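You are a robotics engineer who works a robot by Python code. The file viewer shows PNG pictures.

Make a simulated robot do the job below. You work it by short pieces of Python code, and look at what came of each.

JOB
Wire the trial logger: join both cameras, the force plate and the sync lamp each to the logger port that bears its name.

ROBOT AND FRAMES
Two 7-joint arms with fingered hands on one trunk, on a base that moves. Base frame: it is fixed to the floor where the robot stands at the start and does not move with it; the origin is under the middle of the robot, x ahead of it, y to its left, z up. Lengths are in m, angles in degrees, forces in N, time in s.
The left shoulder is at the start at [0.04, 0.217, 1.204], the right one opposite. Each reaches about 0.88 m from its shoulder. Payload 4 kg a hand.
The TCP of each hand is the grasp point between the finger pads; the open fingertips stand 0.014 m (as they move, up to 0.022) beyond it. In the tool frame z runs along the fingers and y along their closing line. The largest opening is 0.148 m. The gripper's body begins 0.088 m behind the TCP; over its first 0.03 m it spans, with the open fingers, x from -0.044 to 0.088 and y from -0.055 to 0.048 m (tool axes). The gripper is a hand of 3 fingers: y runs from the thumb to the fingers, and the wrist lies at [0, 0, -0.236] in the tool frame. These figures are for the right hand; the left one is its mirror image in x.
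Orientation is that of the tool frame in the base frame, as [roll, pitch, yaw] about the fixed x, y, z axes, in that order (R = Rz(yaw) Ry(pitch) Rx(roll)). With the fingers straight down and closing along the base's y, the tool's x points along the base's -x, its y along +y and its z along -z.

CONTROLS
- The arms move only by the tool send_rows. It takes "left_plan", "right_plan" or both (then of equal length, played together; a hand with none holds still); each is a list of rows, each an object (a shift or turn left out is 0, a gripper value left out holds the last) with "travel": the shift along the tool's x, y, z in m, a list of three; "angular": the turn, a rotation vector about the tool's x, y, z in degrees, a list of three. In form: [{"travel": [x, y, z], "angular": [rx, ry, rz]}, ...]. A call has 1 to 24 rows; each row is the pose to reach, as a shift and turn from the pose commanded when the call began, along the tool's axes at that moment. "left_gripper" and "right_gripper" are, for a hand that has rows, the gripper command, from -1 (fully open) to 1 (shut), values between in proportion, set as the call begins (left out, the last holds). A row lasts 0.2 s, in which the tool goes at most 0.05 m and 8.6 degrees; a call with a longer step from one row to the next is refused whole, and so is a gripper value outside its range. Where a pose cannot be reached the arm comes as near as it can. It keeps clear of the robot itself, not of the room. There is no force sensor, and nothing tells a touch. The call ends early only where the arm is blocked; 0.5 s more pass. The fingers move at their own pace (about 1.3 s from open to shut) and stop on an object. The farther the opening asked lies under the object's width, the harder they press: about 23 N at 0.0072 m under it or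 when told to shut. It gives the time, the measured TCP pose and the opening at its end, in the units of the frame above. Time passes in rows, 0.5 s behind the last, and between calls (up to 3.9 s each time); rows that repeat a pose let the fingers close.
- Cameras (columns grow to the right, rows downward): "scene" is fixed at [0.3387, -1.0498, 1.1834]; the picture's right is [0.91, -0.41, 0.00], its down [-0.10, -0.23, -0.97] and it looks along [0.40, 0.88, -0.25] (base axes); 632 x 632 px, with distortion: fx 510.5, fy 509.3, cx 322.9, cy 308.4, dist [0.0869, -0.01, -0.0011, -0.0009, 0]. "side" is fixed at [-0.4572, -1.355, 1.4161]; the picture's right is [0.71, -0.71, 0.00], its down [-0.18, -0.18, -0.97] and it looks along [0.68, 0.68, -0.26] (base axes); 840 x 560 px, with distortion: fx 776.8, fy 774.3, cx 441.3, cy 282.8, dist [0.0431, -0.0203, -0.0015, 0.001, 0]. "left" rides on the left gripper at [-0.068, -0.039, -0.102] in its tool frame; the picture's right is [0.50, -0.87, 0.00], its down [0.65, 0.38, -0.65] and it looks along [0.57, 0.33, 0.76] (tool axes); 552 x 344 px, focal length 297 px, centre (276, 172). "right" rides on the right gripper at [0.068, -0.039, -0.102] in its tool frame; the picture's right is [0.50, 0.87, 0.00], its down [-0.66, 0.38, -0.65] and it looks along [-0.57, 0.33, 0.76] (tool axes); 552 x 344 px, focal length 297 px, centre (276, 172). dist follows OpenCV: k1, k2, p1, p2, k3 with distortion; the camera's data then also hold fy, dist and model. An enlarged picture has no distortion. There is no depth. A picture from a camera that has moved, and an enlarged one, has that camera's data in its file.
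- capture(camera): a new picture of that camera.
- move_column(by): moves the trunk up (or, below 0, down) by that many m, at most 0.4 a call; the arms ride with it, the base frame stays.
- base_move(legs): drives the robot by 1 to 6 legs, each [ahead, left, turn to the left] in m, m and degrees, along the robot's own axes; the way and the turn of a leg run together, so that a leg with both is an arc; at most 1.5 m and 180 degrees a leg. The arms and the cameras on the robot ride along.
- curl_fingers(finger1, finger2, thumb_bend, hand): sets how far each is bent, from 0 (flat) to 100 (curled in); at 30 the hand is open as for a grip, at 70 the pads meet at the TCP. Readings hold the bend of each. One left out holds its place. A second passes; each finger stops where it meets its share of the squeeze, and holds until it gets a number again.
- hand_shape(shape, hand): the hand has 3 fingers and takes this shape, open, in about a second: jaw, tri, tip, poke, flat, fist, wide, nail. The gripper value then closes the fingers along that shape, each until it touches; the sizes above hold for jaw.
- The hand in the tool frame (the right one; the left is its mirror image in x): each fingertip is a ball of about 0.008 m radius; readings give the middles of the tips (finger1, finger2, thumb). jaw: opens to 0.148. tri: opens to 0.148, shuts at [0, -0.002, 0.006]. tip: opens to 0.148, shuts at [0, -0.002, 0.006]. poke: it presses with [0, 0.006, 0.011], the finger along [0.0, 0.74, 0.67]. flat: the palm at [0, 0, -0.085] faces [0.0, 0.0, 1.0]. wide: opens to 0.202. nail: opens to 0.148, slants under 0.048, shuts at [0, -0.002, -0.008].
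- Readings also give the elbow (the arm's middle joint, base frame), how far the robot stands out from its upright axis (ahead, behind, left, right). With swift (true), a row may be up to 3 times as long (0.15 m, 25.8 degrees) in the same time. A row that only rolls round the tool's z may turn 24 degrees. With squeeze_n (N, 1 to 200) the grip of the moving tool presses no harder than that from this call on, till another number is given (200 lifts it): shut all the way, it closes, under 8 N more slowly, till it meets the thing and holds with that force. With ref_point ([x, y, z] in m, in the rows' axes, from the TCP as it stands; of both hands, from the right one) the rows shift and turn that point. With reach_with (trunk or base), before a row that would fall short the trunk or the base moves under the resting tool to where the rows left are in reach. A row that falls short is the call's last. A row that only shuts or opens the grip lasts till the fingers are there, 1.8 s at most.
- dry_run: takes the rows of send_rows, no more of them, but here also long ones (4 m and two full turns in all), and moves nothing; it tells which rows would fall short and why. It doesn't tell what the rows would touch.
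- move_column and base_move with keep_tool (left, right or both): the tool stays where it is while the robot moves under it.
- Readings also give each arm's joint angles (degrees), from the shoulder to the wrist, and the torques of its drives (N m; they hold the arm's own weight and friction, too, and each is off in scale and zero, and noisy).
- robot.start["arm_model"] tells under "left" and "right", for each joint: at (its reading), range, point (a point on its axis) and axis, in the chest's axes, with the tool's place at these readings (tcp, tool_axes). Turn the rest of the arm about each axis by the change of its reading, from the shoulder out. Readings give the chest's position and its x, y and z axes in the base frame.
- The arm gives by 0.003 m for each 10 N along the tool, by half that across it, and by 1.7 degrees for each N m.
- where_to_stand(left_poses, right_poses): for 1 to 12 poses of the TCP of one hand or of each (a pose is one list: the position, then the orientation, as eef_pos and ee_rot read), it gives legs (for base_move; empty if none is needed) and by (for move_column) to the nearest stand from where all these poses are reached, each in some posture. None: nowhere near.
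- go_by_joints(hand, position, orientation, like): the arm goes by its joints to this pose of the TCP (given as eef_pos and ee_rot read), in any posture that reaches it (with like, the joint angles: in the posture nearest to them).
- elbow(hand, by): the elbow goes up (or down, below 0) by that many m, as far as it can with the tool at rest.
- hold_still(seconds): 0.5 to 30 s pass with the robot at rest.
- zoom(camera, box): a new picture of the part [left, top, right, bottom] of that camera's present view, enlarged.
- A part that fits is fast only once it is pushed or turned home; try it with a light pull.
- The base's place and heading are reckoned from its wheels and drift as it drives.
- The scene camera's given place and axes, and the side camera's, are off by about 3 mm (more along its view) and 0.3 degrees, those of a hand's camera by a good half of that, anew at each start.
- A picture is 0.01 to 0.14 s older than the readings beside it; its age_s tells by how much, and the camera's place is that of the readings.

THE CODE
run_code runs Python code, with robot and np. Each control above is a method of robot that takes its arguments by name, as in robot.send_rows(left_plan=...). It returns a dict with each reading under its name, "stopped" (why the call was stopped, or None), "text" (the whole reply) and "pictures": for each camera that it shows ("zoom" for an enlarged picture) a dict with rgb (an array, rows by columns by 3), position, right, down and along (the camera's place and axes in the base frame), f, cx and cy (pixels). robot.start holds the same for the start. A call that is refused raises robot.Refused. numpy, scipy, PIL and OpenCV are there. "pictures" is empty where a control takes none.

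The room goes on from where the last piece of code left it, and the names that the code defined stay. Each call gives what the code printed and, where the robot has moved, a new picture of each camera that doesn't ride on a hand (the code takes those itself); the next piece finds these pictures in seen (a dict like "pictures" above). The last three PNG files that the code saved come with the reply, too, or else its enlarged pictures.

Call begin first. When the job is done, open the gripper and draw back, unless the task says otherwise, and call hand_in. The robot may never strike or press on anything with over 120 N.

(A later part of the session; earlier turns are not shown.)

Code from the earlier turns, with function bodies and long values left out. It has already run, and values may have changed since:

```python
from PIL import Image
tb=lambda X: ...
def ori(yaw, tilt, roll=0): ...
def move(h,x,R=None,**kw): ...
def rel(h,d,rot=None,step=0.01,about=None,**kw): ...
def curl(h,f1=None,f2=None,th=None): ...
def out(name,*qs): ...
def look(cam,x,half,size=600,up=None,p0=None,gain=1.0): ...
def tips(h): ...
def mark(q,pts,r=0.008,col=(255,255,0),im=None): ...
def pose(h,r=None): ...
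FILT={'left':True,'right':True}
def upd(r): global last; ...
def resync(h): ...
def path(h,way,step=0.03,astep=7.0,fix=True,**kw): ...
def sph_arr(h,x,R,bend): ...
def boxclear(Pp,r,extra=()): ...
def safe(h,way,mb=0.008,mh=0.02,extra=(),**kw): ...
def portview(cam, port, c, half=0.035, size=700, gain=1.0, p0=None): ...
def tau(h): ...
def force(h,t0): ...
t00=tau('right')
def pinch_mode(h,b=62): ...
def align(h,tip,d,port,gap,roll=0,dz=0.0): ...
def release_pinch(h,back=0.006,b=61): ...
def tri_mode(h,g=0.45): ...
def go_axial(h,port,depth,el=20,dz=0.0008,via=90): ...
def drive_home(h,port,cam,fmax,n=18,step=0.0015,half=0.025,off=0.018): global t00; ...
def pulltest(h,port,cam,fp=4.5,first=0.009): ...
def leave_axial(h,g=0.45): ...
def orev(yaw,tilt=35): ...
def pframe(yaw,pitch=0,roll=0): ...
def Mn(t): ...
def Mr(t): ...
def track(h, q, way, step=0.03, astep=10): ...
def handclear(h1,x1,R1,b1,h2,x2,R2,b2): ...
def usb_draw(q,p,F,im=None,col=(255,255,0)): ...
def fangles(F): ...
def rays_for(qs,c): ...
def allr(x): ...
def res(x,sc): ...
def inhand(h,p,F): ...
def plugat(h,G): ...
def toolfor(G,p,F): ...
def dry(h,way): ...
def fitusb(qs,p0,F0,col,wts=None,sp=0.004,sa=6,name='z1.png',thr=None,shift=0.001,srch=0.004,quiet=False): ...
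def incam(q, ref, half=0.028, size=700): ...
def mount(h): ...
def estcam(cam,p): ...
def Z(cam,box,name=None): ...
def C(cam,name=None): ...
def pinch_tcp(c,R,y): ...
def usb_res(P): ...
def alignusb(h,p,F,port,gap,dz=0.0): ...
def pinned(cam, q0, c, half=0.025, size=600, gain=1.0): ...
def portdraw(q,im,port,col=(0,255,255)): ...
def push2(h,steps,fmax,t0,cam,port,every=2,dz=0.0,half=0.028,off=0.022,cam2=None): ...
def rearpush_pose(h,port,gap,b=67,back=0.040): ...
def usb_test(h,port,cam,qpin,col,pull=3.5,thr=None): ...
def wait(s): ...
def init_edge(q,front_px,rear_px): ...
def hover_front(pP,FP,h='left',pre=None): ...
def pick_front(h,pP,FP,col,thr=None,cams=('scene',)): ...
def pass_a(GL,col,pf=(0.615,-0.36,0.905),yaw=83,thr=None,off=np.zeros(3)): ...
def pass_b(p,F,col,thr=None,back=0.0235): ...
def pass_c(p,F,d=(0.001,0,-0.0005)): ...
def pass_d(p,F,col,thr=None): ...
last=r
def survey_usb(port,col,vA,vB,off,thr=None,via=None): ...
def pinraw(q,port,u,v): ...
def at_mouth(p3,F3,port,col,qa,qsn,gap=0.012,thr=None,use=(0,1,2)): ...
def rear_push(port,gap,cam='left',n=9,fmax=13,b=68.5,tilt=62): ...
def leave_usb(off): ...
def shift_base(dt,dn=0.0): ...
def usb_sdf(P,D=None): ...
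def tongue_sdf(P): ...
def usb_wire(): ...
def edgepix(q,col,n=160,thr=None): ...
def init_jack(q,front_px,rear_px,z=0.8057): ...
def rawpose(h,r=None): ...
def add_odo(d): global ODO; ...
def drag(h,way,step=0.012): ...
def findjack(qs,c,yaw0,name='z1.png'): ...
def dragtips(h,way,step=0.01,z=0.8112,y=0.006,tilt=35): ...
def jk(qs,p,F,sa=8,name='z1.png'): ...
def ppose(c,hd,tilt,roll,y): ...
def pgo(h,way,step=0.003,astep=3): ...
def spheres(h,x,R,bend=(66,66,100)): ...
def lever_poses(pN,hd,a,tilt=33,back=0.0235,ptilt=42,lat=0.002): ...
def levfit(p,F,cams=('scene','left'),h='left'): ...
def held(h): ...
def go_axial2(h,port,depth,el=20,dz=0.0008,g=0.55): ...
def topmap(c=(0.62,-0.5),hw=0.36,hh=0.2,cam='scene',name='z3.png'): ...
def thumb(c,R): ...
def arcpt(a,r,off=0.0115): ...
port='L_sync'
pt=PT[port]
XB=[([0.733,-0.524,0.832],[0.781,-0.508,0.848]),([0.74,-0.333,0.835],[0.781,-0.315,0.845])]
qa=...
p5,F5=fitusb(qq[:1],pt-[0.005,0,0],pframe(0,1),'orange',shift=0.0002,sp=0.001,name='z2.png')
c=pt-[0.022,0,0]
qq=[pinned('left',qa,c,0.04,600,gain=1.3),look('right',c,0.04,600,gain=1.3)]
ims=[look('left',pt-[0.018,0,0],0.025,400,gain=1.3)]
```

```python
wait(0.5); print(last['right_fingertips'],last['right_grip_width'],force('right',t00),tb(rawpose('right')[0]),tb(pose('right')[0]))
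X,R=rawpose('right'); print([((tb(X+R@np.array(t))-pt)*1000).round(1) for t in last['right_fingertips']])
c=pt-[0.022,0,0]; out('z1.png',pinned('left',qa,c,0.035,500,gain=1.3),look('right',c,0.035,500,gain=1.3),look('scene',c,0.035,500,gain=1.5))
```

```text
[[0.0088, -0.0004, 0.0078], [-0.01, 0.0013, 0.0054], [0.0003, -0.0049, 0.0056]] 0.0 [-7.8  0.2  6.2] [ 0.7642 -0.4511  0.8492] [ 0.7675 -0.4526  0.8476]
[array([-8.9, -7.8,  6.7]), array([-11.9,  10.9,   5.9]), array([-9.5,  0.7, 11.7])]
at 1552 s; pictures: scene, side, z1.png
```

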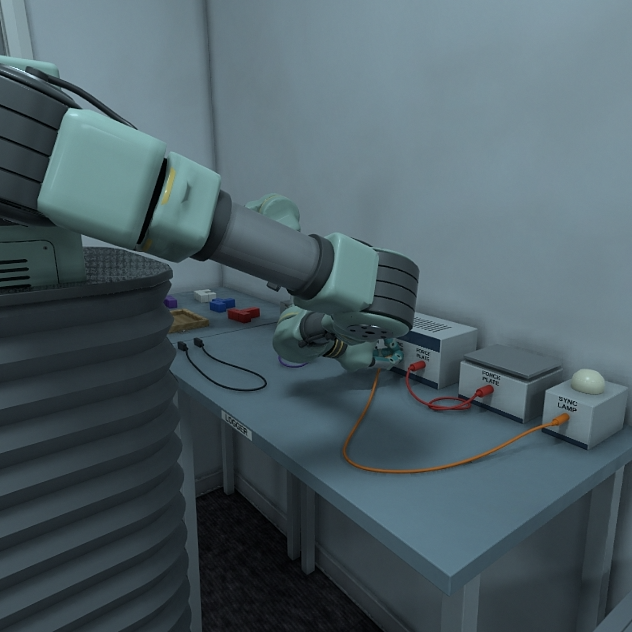

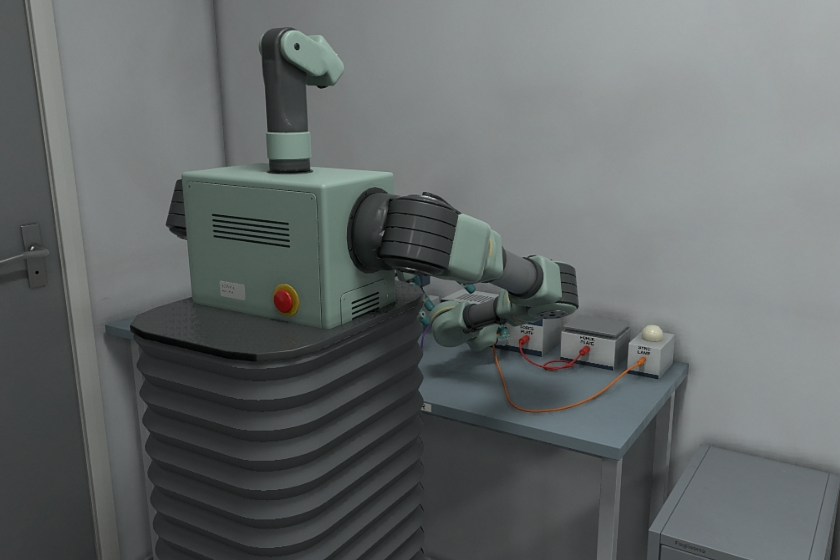

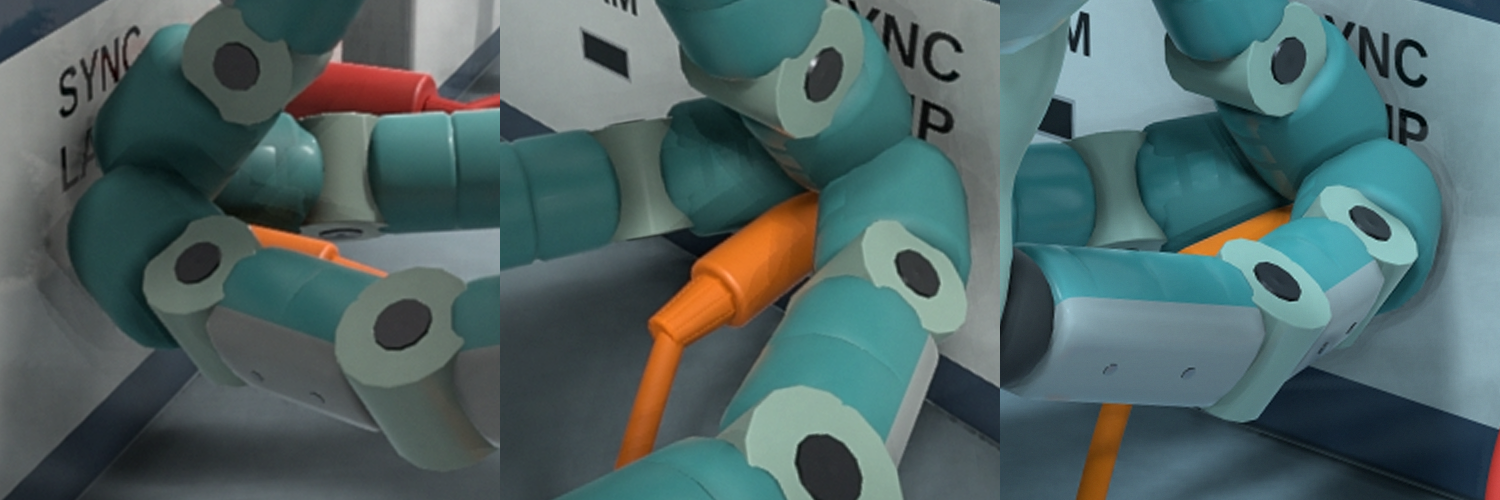

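```python
rel('right',[-0.004,0,0.004],step=0.002); print(force('right',t00)); rel('right',[-0.006,0,0.005],step=0.003); print(force('right',t00))
upd(robot.send_rows(right_plan=[{}]*3,right_gripper=0.55)); FILT['right']=True; resync('right'); rel('right',[-0.012,0,0.02],step=0.008)
c=pt-[0.022,0,0]; qq=[portview('left',port,c,0.035,500,gain=1.3),portview('right',port,c,0.035,500,gain=1.3),look('scene',c,0.035,500,gain=1.5)]
p5,F5=fitusb(qq,pt-[0.005,0,0],pframe(0,3),'orange',shift=0.0005,name='z1.png'); print((p5-pt)*1000); out('z2.png',*qq)
```

```text
[-0.8  1.4  2.1]
[ 0.2  0.4 -0.1]
left port not found
right port not found
face [ 0.7745 -0.4508  0.839 ] ypr [1.3, 2.1, -0.1] inl [134, 114, 0] shifts [-0.2 -0.2 -0.2  1.3  0.4 -1. ]
[-6.1879  1.2201 -1.2514]
at 1556 s; pictures: scene, side, z1.png, z2.png
```

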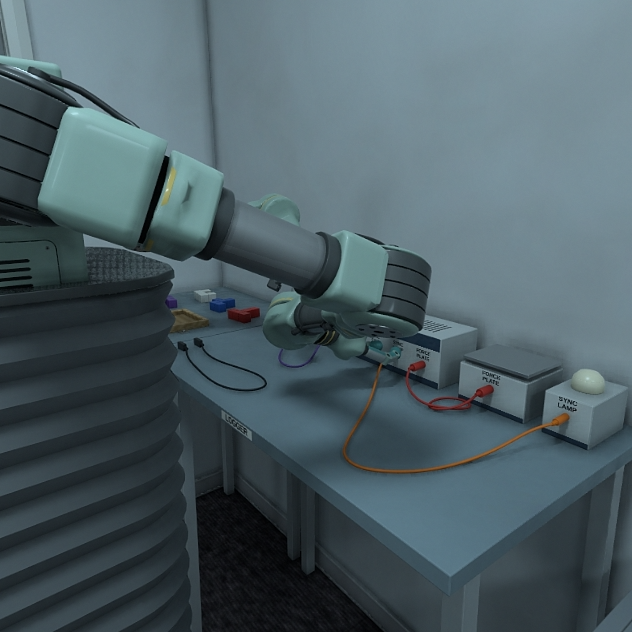

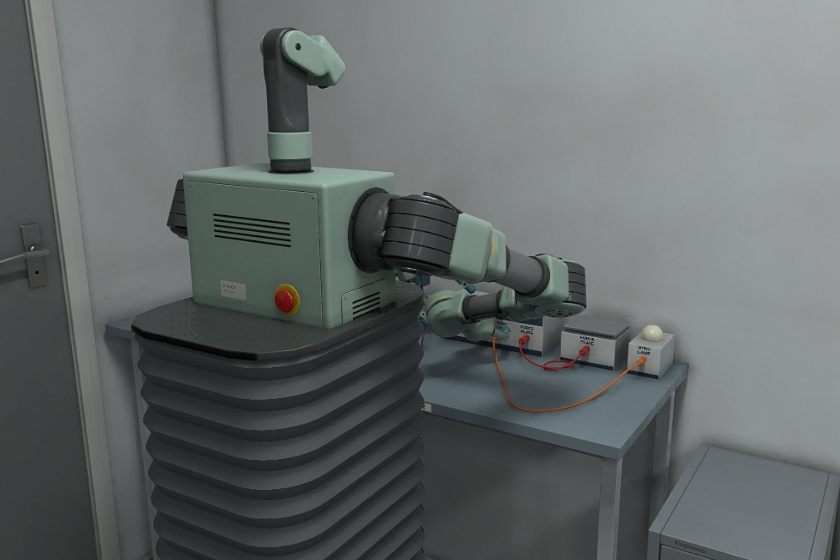

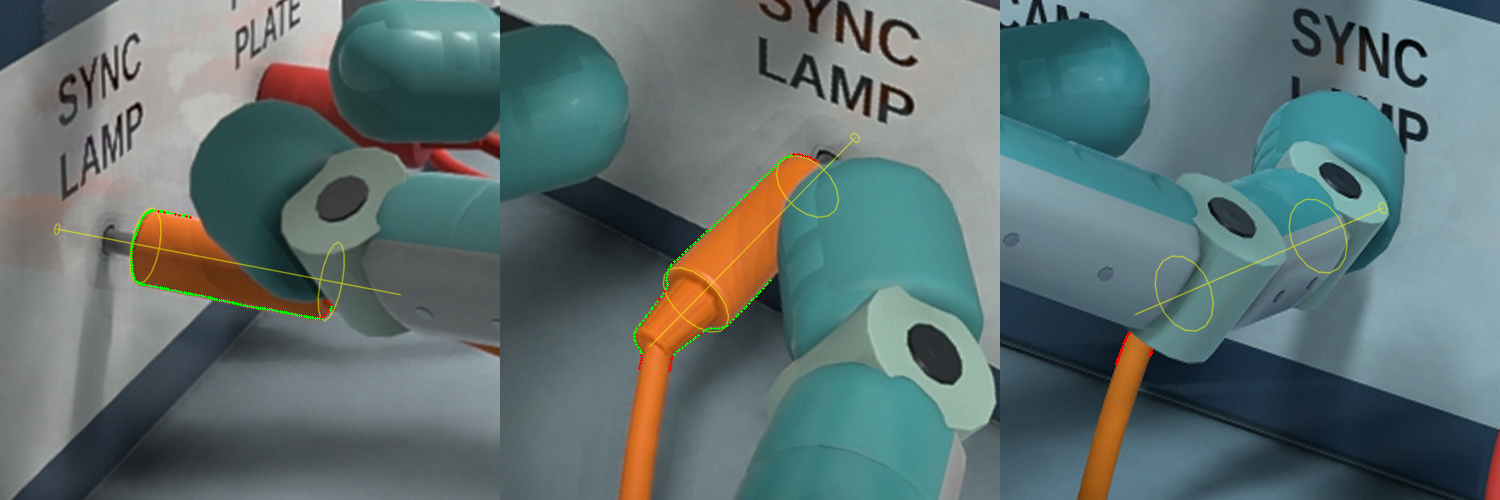

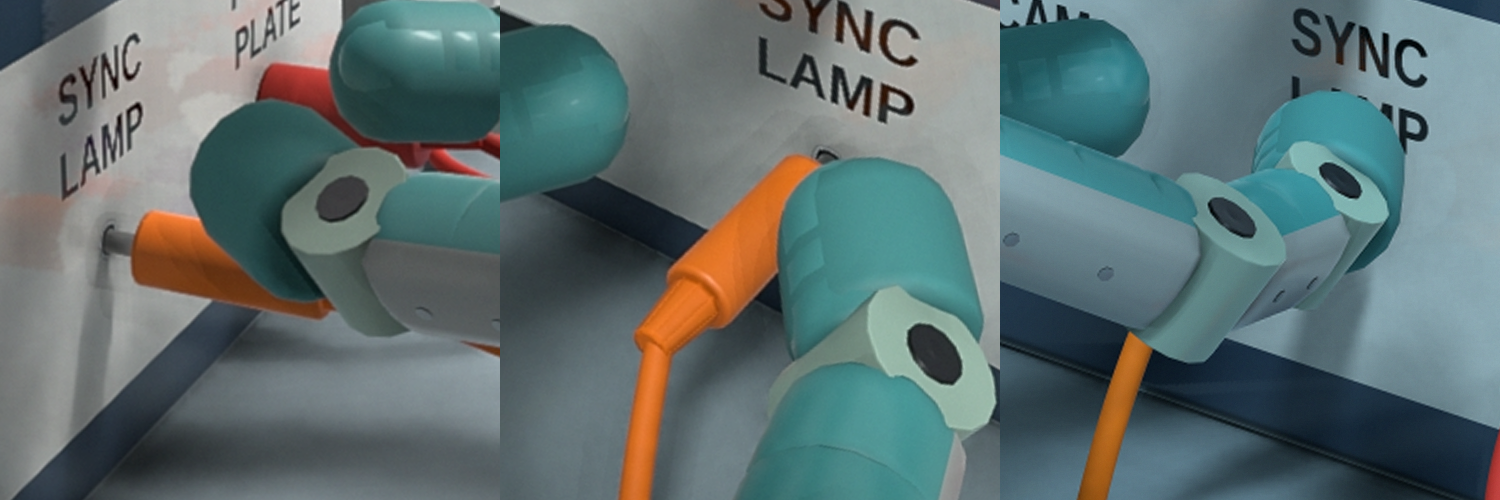

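```python
Ra=ori(180,-72); xa=pt+[-0.0375,0.0004,0.0008]-tb(Ra@np.array([0,0,0.006]))
path('right',[(xa+[0,0,0.012],Ra)],step=0.006); move('right',xa,Ra,step=0.004); print(((tips('right')-pt)*1000).round(1))
FILT['right']=False; t00=tau('right')
upd(robot.send_rows(right_plan=[{}]*3,right_gripper=0.78)); print(last['right_fingertips'],force('right',t00))
c=pt-[0.028,0,0]; a1=[look('left',c,0.03,450,gain=1.3),look('right',c,0.03,450,gain=1.3)]
upd(robot.send_rows(right_plan=[{}]*4,right_gripper=1.0)); print(last['right_fingertips'],force('right',t00))
a2=[look('left',c,0.03,450,gain=1.3),look('right',c,0.03,450,gain=1.3)]
Image.fromarray(np.vstack([np.hstack([q['rgb'] for q in a]) for a in (a1,a2)])).save('z1.png')
```

```text
[[-41.3 -21.3 -10.5]
 [-41.2  22.1 -10.4]
 [-30.2   0.6  25.6]]
[[0.014, 0.0079, 0.0059], [-0.0145, 0.008, 0.0066], [0.0003, -0.0155, 0.0054]] [ 0.1  0.7 -0.1]
[[0.0096, 0.0025, 0.0051], [-0.008, 0.002, 0.0063], [-0.0003, -0.0025, 0.0035]] [-2.4  0.8  2.9]
at 1562 s; pictures: scene, side, z1.png
```

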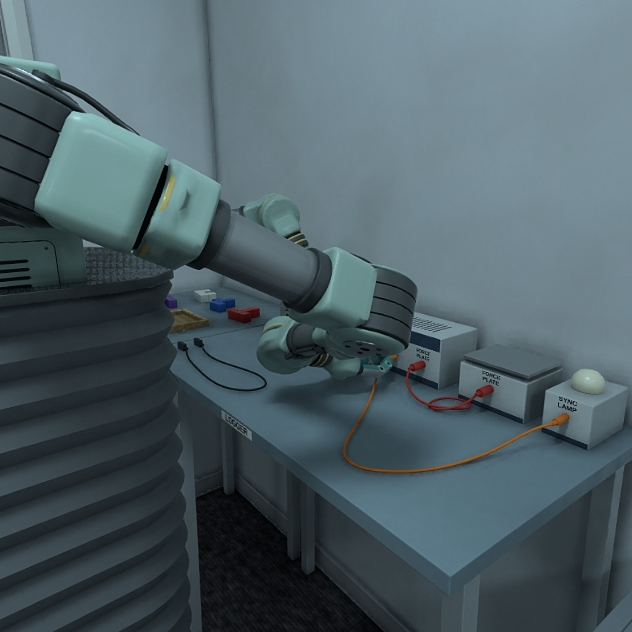

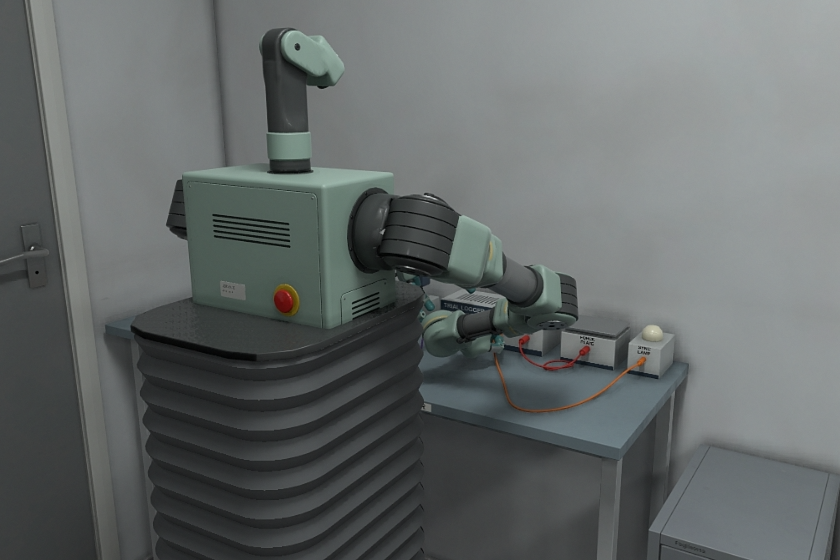

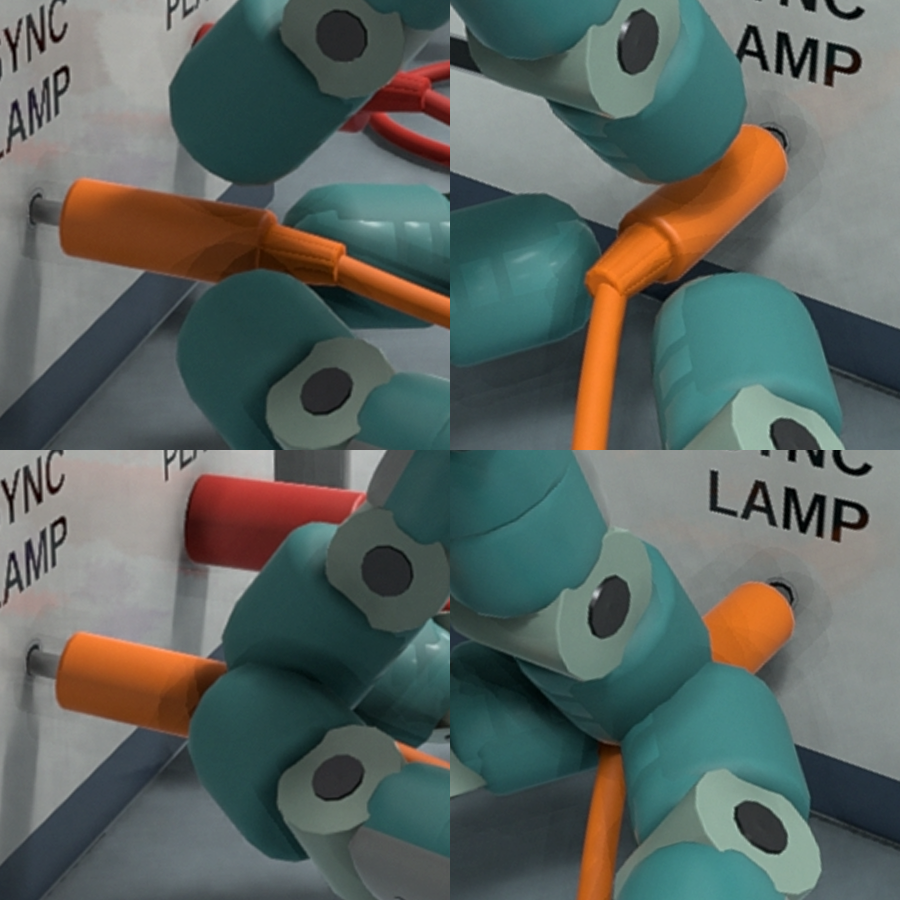

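```python
import inspect
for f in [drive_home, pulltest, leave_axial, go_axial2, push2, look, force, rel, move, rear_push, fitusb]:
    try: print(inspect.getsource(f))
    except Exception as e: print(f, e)
print(tb(pose('right')[0]) if False else pose('right'))
print(force('right', t00))
```

```text
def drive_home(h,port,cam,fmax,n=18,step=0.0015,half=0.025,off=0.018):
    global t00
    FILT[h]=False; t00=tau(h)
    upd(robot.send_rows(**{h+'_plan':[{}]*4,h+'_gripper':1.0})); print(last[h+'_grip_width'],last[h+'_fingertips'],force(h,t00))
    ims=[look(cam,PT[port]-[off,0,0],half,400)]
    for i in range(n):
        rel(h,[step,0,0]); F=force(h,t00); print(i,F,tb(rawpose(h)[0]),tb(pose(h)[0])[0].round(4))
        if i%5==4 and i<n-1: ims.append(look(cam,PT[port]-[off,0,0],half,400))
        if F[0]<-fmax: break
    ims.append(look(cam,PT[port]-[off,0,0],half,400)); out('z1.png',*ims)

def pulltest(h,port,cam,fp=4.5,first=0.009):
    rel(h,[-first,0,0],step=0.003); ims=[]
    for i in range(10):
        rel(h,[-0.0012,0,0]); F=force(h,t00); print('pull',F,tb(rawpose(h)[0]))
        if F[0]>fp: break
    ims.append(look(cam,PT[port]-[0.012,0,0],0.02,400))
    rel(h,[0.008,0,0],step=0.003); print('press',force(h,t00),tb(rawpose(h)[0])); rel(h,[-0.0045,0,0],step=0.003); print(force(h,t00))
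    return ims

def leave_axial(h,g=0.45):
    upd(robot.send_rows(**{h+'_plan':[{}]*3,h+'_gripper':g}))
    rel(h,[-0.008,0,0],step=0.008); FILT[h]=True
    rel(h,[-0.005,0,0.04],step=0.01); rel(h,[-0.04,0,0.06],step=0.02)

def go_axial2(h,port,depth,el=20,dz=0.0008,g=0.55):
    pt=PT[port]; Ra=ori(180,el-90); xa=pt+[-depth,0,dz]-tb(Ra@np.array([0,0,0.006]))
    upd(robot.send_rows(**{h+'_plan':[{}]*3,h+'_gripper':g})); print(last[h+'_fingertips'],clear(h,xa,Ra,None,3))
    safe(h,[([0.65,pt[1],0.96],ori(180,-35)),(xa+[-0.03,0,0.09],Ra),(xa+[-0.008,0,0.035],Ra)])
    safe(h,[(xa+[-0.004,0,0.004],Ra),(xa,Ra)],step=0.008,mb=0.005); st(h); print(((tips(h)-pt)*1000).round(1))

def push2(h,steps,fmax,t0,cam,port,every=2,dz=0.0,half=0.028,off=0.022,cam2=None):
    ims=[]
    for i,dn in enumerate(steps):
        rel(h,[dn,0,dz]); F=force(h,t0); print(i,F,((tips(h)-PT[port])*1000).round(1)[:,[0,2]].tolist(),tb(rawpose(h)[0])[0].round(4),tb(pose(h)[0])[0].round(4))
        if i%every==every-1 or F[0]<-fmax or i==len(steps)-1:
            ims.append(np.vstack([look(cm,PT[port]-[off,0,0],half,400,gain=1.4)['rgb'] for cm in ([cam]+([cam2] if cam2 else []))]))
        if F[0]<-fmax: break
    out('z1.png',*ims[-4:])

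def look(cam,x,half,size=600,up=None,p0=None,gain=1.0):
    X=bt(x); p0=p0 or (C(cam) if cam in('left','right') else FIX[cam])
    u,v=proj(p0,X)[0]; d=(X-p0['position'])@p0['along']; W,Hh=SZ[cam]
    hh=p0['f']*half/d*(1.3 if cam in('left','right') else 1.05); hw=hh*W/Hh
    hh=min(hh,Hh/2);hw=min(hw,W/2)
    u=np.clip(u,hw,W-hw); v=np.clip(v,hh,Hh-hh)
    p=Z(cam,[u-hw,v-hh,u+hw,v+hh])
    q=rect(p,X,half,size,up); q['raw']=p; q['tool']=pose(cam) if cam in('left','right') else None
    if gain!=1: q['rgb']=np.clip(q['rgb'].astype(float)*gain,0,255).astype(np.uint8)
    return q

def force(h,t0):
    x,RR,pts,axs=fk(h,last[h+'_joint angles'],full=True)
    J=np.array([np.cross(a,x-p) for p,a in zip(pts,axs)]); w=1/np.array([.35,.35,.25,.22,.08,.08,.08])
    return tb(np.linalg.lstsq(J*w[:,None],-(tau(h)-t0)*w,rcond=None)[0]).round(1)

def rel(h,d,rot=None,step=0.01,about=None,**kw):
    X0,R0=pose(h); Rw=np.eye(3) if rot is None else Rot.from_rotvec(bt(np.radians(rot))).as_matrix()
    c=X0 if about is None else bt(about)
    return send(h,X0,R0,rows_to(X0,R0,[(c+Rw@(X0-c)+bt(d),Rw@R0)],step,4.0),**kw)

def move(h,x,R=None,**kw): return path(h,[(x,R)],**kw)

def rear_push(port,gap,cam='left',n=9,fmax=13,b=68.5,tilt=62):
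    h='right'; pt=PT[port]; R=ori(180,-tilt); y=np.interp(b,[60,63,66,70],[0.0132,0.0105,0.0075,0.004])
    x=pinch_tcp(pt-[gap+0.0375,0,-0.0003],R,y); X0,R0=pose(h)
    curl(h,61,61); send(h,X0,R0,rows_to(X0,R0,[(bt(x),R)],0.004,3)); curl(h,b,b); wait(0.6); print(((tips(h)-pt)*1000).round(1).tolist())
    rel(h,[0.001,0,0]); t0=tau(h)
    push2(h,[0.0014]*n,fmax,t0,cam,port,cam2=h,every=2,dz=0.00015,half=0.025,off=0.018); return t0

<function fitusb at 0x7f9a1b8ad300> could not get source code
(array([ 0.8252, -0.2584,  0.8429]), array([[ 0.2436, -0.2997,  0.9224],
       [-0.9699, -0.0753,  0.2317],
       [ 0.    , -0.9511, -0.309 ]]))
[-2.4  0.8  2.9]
at 1562 s; pictures: none, as the robot has not moved
```

```python
a=look('left',pt-[0.02,0,0],0.03,500,gain=1.3); b=look('right',pt-[0.02,0,0],0.03,500,gain=1.3); c=look('scene',pt-[0.025,0,0],0.04,500,gain=1.3)
out('z1.png',a,b,c)
print(((tips('right')-pt)*1000).round(1))
```

```text
[[-39.1  -9.2  -1.3]
 [-37.8   8.4  -1.2]
 [-39.1   0.7   4. ]]
at 1562 s; pictures: z1.png
```

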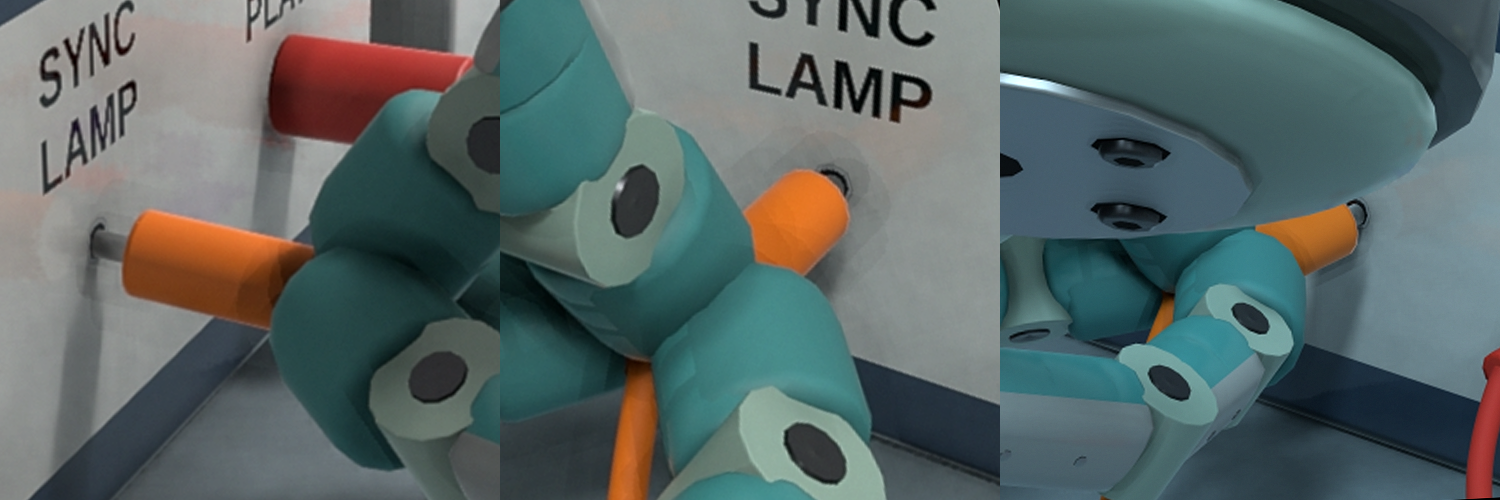

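```python
ims=[]
for i in range(7):
    rel('right',[0.0013,0,0]); F=force('right',t00); print(i,F,tb(rawpose('right')[0]).round(4),last['right_fingertips'])
    if i%2==0: ims.append(look('left',pt-[0.018,0,0],0.025,400,gain=1.3))
    if F[0]<-17: break
out('z1.png',*ims)
```

```text
0 [-4.5  0.9  2.6] [ 0.7366 -0.4504  0.8432] [[0.0096, 0.0025, 0.0051], [-0.008, 0.002, 0.0063], [-0.0003, -0.0025, 0.0035]]
1 [-7.8 -0.3  2.9] [ 0.7367 -0.4503  0.843 ] [[0.0096, 0.0025, 0.0051], [-0.008, 0.002, 0.0063], [-0.0003, -0.0025, 0.0035]]
2 [-7.7  0.5  3.3] [ 0.7367 -0.4503  0.8429] [[0.0096, 0.0025, 0.0051], [-0.008, 0.002, 0.0063], [-0.0003, -0.0025, 0.0035]]
3 [-11.9  -1.1   3.4] [ 0.7367 -0.4501  0.8429] [[0.0096, 0.0025, 0.0051], [-0.008, 0.002, 0.0063], [-0.0003, -0.0025, 0.0035]]
4 [-15.3  -1.7   4.2] [ 0.7369 -0.4499  0.8429] [[0.0096, 0.0025, 0.0051], [-0.008, 0.002, 0.0063], [-0.0003, -0.0025, 0.0035]]
5 [-16.2  -2.3   4.3] [ 0.738  -0.4498  0.8435] [[0.0096, 0.0025, 0.0051], [-0.008, 0.002, 0.0063], [-0.0003, -0.0025, 0.0035]]
6 [-19.9  -2.6   5.2] [ 0.738  -0.4497  0.8434] [[0.0096, 0.0025, 0.0051], [-0.008, 0.002, 0.0063], [-0.0003, -0.0025, 0.0035]]
at 1565 s; pictures: scene, side, z1.png
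```

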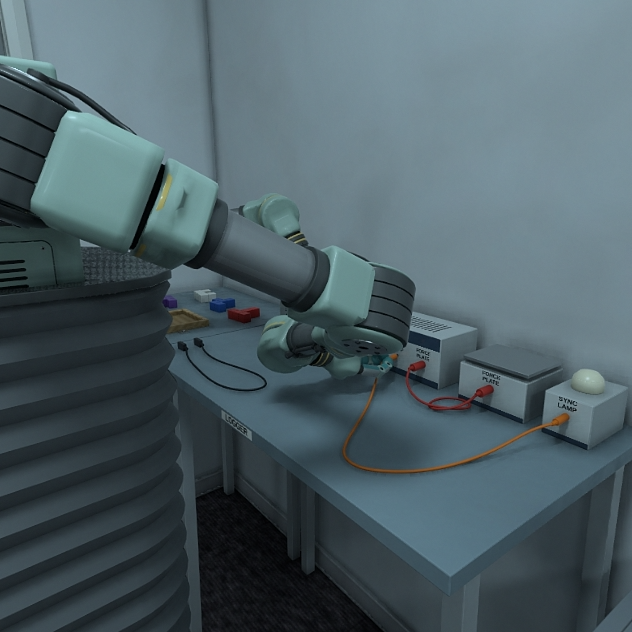

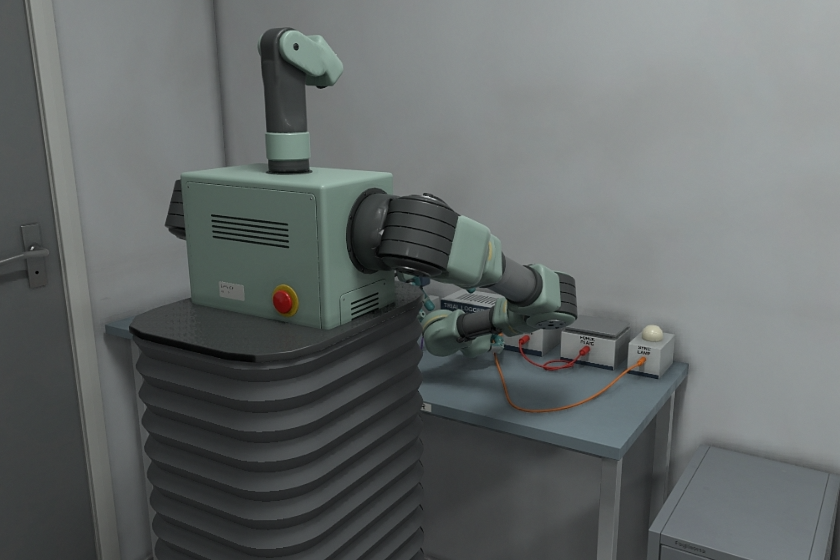

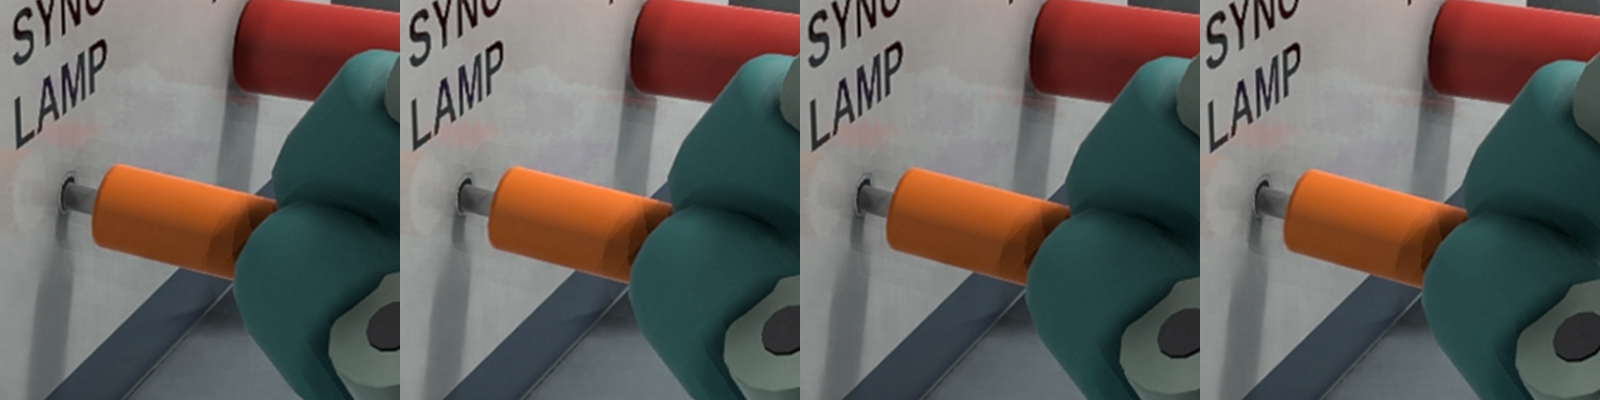

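```python
rel('right',[-0.0091,0,0],step=0.003); print(force('right',t00))
upd(robot.send_rows(right_plan=[{}]*3,right_gripper=0.55)); print(force('right',t00),last['right_fingertips'],{k:v for k,v in last.items() if 'right' in k and ('bend' in k or 'finger' in k)})
a=look('left',pt-[0.02,0,0],0.03,500,gain=1.3); b=look('right',pt-[0.02,0,0],0.03,500,gain=1.3); c=look('scene',pt-[0.025,0,0],0.04,500,gain=1.3)
out('z1.png',a,b,c)
print(((tips('right')-pt)*1000).round(1))
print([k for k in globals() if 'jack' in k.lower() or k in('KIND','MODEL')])
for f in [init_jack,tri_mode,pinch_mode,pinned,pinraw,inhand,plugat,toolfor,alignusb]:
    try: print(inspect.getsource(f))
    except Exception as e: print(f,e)
```

```text
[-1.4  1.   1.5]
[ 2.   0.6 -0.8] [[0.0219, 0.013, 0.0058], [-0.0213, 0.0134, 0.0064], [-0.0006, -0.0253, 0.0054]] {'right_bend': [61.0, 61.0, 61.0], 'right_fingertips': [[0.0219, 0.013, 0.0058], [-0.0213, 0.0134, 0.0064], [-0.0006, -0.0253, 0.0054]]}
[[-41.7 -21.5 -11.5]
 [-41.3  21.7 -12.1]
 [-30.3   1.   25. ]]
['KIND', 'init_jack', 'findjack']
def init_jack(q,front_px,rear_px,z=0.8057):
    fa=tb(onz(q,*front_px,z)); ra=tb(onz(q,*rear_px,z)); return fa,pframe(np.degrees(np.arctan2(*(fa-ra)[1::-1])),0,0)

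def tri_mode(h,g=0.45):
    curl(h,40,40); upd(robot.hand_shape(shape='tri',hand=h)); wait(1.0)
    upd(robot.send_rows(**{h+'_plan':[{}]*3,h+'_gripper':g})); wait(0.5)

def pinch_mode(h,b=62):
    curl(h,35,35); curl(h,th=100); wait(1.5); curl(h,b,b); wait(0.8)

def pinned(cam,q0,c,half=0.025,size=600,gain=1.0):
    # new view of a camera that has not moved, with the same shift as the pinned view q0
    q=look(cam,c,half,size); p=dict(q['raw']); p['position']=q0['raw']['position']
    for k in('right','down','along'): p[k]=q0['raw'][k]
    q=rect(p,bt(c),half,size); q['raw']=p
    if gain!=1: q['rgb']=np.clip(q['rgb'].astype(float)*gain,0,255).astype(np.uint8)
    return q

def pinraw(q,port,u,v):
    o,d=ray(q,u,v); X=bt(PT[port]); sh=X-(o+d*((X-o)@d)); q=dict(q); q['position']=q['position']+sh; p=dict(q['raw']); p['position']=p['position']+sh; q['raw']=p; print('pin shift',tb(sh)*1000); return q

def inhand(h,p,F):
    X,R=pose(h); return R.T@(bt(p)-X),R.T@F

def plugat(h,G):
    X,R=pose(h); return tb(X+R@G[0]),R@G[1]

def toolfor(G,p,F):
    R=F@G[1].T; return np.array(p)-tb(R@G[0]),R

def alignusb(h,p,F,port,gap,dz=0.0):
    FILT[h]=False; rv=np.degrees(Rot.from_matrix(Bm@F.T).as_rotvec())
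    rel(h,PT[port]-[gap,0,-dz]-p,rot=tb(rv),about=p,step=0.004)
at 1568 s; pictures: scene, side, z1.png
```

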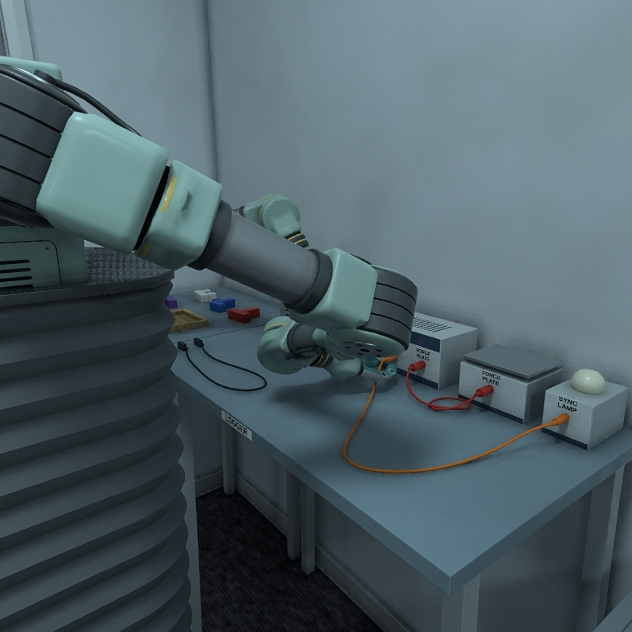

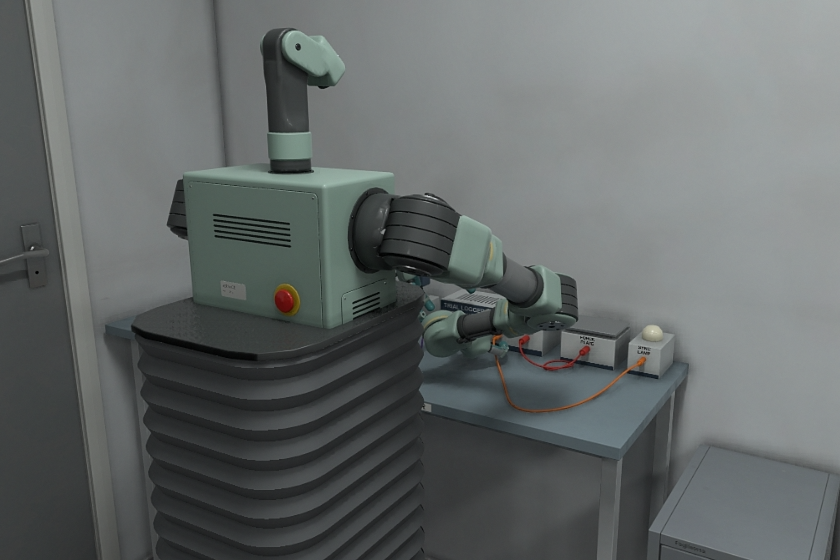

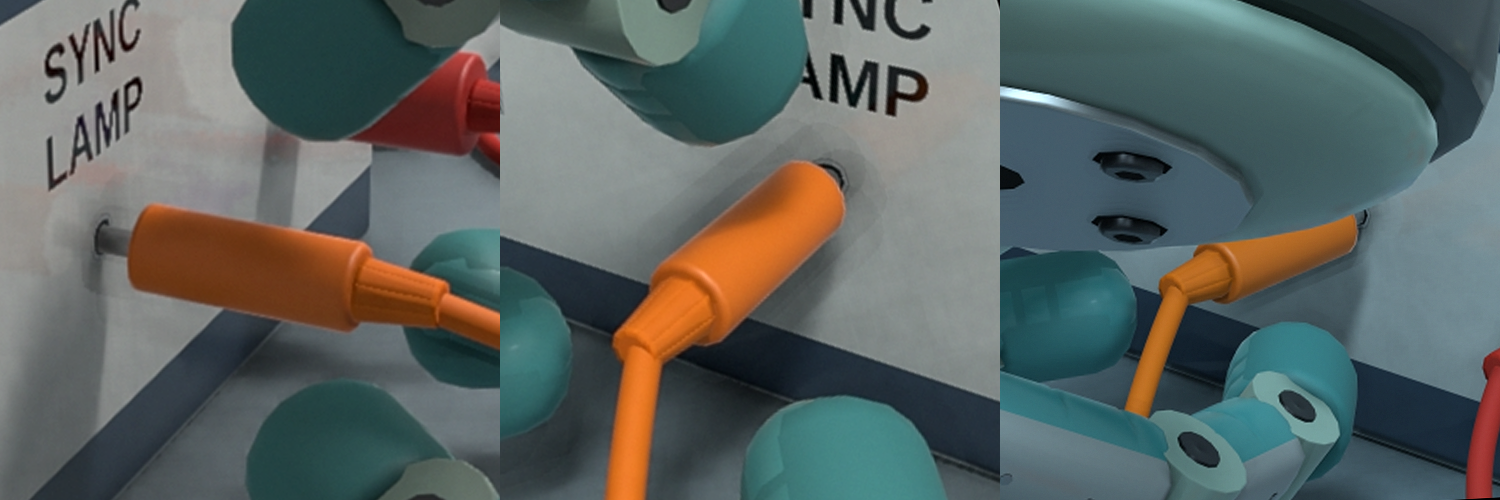

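```python
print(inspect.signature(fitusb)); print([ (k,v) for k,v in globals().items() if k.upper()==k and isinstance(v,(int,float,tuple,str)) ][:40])
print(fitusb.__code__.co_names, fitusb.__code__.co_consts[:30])
ql=pinned('left',qa,pt-[0.022,0,0],0.028,600); qr=look('right',pt-[0.022,0,0],0.028,600)
pts_=[pt,pt-[0.0053,0,0],pt-[0.0313,0,0],pt-[0.041,0,0]]
out('z2.png',mark(ql,pts_,0.0004),mark(qr,pts_,0.0004))
pj,Fj=fitusb([ql,qr],pt-[0.0053,0,0],pframe(0,0,0),'orange')[:2]
print((pj-pt)*1000,fangles(Fj))
```

```text
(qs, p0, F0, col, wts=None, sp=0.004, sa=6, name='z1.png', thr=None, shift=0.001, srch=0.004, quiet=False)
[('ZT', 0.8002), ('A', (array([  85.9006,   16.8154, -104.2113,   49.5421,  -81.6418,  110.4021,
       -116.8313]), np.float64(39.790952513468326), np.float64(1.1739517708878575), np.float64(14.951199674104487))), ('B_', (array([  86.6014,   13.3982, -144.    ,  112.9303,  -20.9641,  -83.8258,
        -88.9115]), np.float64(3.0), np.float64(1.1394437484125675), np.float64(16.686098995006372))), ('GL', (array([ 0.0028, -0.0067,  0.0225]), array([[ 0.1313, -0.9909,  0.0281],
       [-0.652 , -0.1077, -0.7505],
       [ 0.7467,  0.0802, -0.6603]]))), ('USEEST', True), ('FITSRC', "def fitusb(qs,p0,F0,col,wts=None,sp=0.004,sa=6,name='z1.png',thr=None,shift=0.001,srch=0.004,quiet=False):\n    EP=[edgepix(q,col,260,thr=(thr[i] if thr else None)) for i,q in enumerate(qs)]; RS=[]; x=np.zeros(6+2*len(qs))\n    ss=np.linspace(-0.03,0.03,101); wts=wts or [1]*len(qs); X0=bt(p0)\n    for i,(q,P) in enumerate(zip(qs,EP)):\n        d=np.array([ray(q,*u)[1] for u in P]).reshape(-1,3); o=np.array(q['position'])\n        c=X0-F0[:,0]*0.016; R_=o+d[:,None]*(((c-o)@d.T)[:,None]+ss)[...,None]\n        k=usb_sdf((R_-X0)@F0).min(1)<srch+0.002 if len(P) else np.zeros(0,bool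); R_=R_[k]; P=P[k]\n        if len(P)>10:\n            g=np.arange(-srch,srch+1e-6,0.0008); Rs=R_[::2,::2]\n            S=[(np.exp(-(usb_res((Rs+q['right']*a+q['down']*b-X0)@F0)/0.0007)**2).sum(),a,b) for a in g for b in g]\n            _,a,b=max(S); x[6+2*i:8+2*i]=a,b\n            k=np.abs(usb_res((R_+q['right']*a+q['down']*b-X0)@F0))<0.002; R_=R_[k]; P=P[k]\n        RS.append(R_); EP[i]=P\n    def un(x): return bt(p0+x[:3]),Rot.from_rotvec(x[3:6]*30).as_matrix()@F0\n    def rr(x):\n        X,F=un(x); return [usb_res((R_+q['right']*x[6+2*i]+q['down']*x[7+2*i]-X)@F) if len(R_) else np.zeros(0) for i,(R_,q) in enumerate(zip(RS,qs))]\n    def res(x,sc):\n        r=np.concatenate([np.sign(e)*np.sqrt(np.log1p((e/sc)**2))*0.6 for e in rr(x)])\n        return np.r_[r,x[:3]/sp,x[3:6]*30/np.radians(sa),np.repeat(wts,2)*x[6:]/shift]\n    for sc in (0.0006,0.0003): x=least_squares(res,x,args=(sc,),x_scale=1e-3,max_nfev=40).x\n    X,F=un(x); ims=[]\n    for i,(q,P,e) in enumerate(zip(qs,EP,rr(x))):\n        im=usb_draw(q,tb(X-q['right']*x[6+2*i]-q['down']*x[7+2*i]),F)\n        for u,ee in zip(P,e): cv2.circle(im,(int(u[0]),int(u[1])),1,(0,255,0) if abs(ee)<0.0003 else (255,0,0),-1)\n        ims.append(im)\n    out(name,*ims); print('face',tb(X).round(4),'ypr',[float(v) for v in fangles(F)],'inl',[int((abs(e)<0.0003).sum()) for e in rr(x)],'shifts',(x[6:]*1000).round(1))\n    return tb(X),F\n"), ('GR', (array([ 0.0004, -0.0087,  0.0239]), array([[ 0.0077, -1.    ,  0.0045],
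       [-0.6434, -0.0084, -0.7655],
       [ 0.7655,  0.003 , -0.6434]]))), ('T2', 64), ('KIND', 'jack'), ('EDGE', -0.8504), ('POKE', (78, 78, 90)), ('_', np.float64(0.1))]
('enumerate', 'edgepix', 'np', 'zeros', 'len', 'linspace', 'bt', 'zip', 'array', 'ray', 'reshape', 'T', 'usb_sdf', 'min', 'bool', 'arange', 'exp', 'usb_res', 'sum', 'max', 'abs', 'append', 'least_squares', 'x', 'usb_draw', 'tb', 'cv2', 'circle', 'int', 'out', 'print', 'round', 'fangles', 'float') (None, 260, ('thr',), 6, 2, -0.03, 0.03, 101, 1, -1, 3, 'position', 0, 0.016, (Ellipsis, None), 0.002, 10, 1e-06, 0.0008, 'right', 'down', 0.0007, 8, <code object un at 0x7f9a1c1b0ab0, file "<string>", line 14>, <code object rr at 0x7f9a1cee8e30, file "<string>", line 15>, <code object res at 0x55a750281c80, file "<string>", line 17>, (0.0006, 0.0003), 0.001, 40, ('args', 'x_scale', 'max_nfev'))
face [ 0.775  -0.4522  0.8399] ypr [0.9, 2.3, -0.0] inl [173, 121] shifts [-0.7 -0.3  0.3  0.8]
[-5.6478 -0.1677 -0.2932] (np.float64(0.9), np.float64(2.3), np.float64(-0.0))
at 1568 s; pictures: z2.png, z1.png
```

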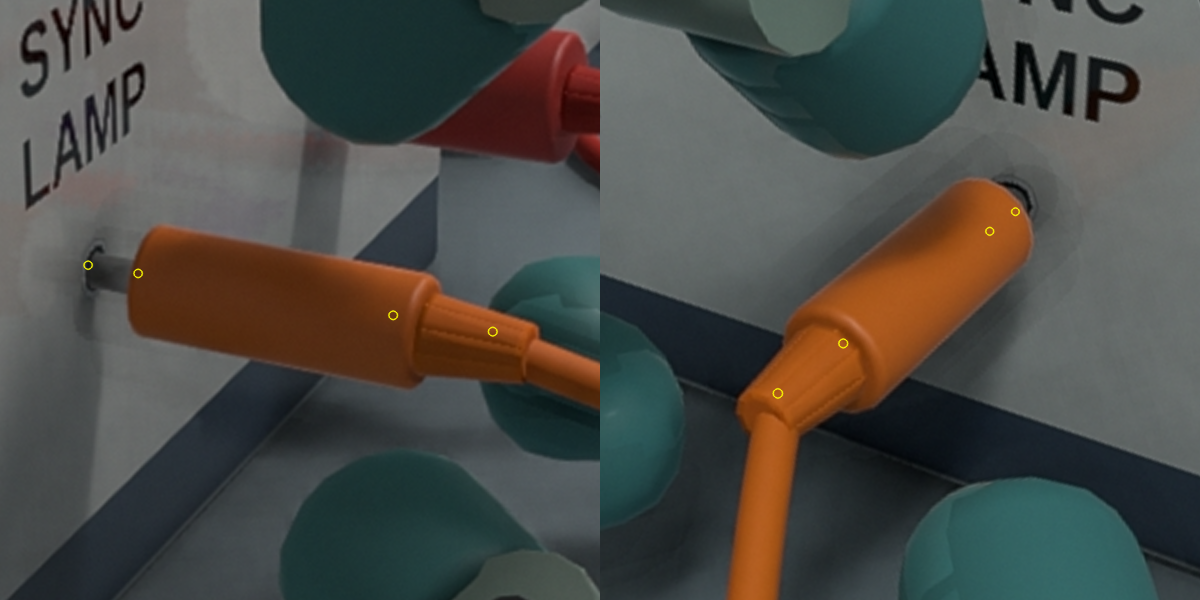

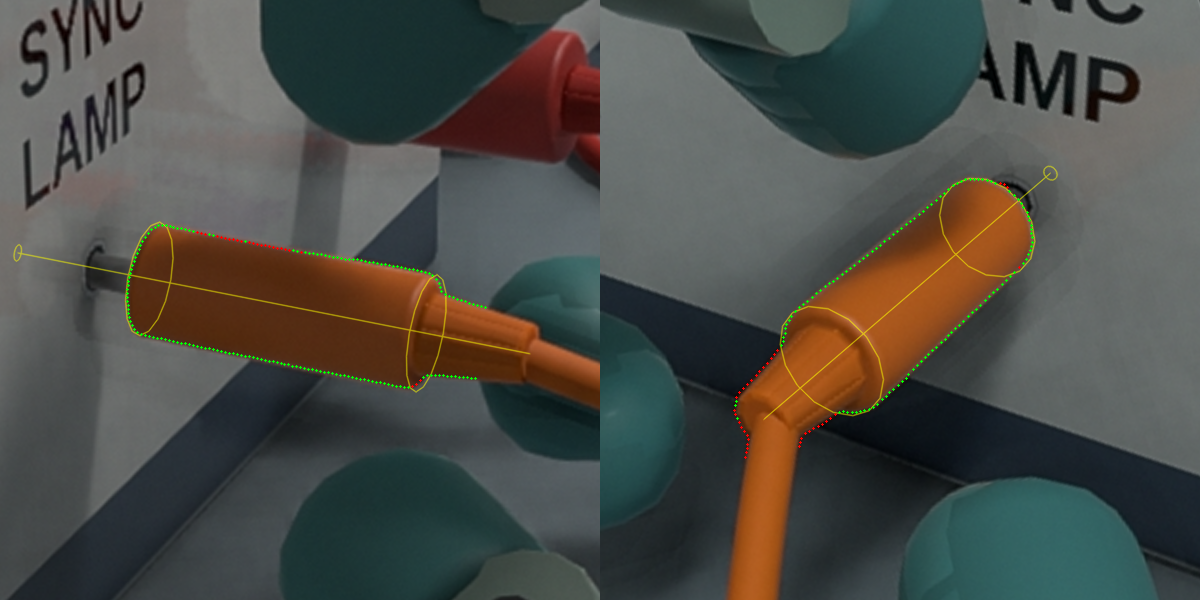

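```python
t00=tau('right')
curl('right',66,66,65); print(last['right_bend'],((tips('right')-pt)*1000).round(1).tolist(),force('right',t00))
def two(half=0.028,size=450):
    return np.vstack([pinned('left',qa,pt-[0.022,0,0],half,size,gain=1.3)['rgb'],look('right',pt-[0.022,0,0],half,size,gain=1.3)['rgb']])
ims=[two()]
curl('right',68,68,66); print(last['right_bend'],((tips('right')-pt)*1000).round(1).tolist(),force('right',t00))
ims.append(two())
curl('right',68.8,68.8,67.3); print(last['right_bend'],((tips('right')-pt)*1000).round(1).tolist(),force('right',t00))
ims.append(two()); out('z2.png',*ims)
ql=pinned('left',qa,pt-[0.022,0,0],0.028,600); qr=look('right',pt-[0.022,0,0],0.028,600)
pj,Fj=fitusb([ql,qr],pj,Fj,'orange')
```

```text
[66.0, 66.0, 65.0] [[-40.0, -13.3, -7.1], [-39.8, 12.9, -6.5], [-32.4, 0.3, 17.3]] [-1.2 -0.2  0.3]
[68.0, 68.0, 66.0] [[-39.1, -9.1, -4.2], [-40.1, 11.3, -5.2], [-33.0, 0.5, 14.9]] [-1.2 -0.2  0.4]
[68.0, 68.0, 67.0] [[-39.1, -9.1, -4.2], [-40.1, 11.3, -5.2], [-33.6, 0.3, 14.1]] [-0.3 -0.1  0.1]
face [ 0.7752 -0.4522  0.8401] ypr [1.1, 3.0, -0.0] inl [192, 110] shifts [-0.6 -0.4  0.5  1. ]
at 1570 s; pictures: scene, side, z2.png, z1.png
```

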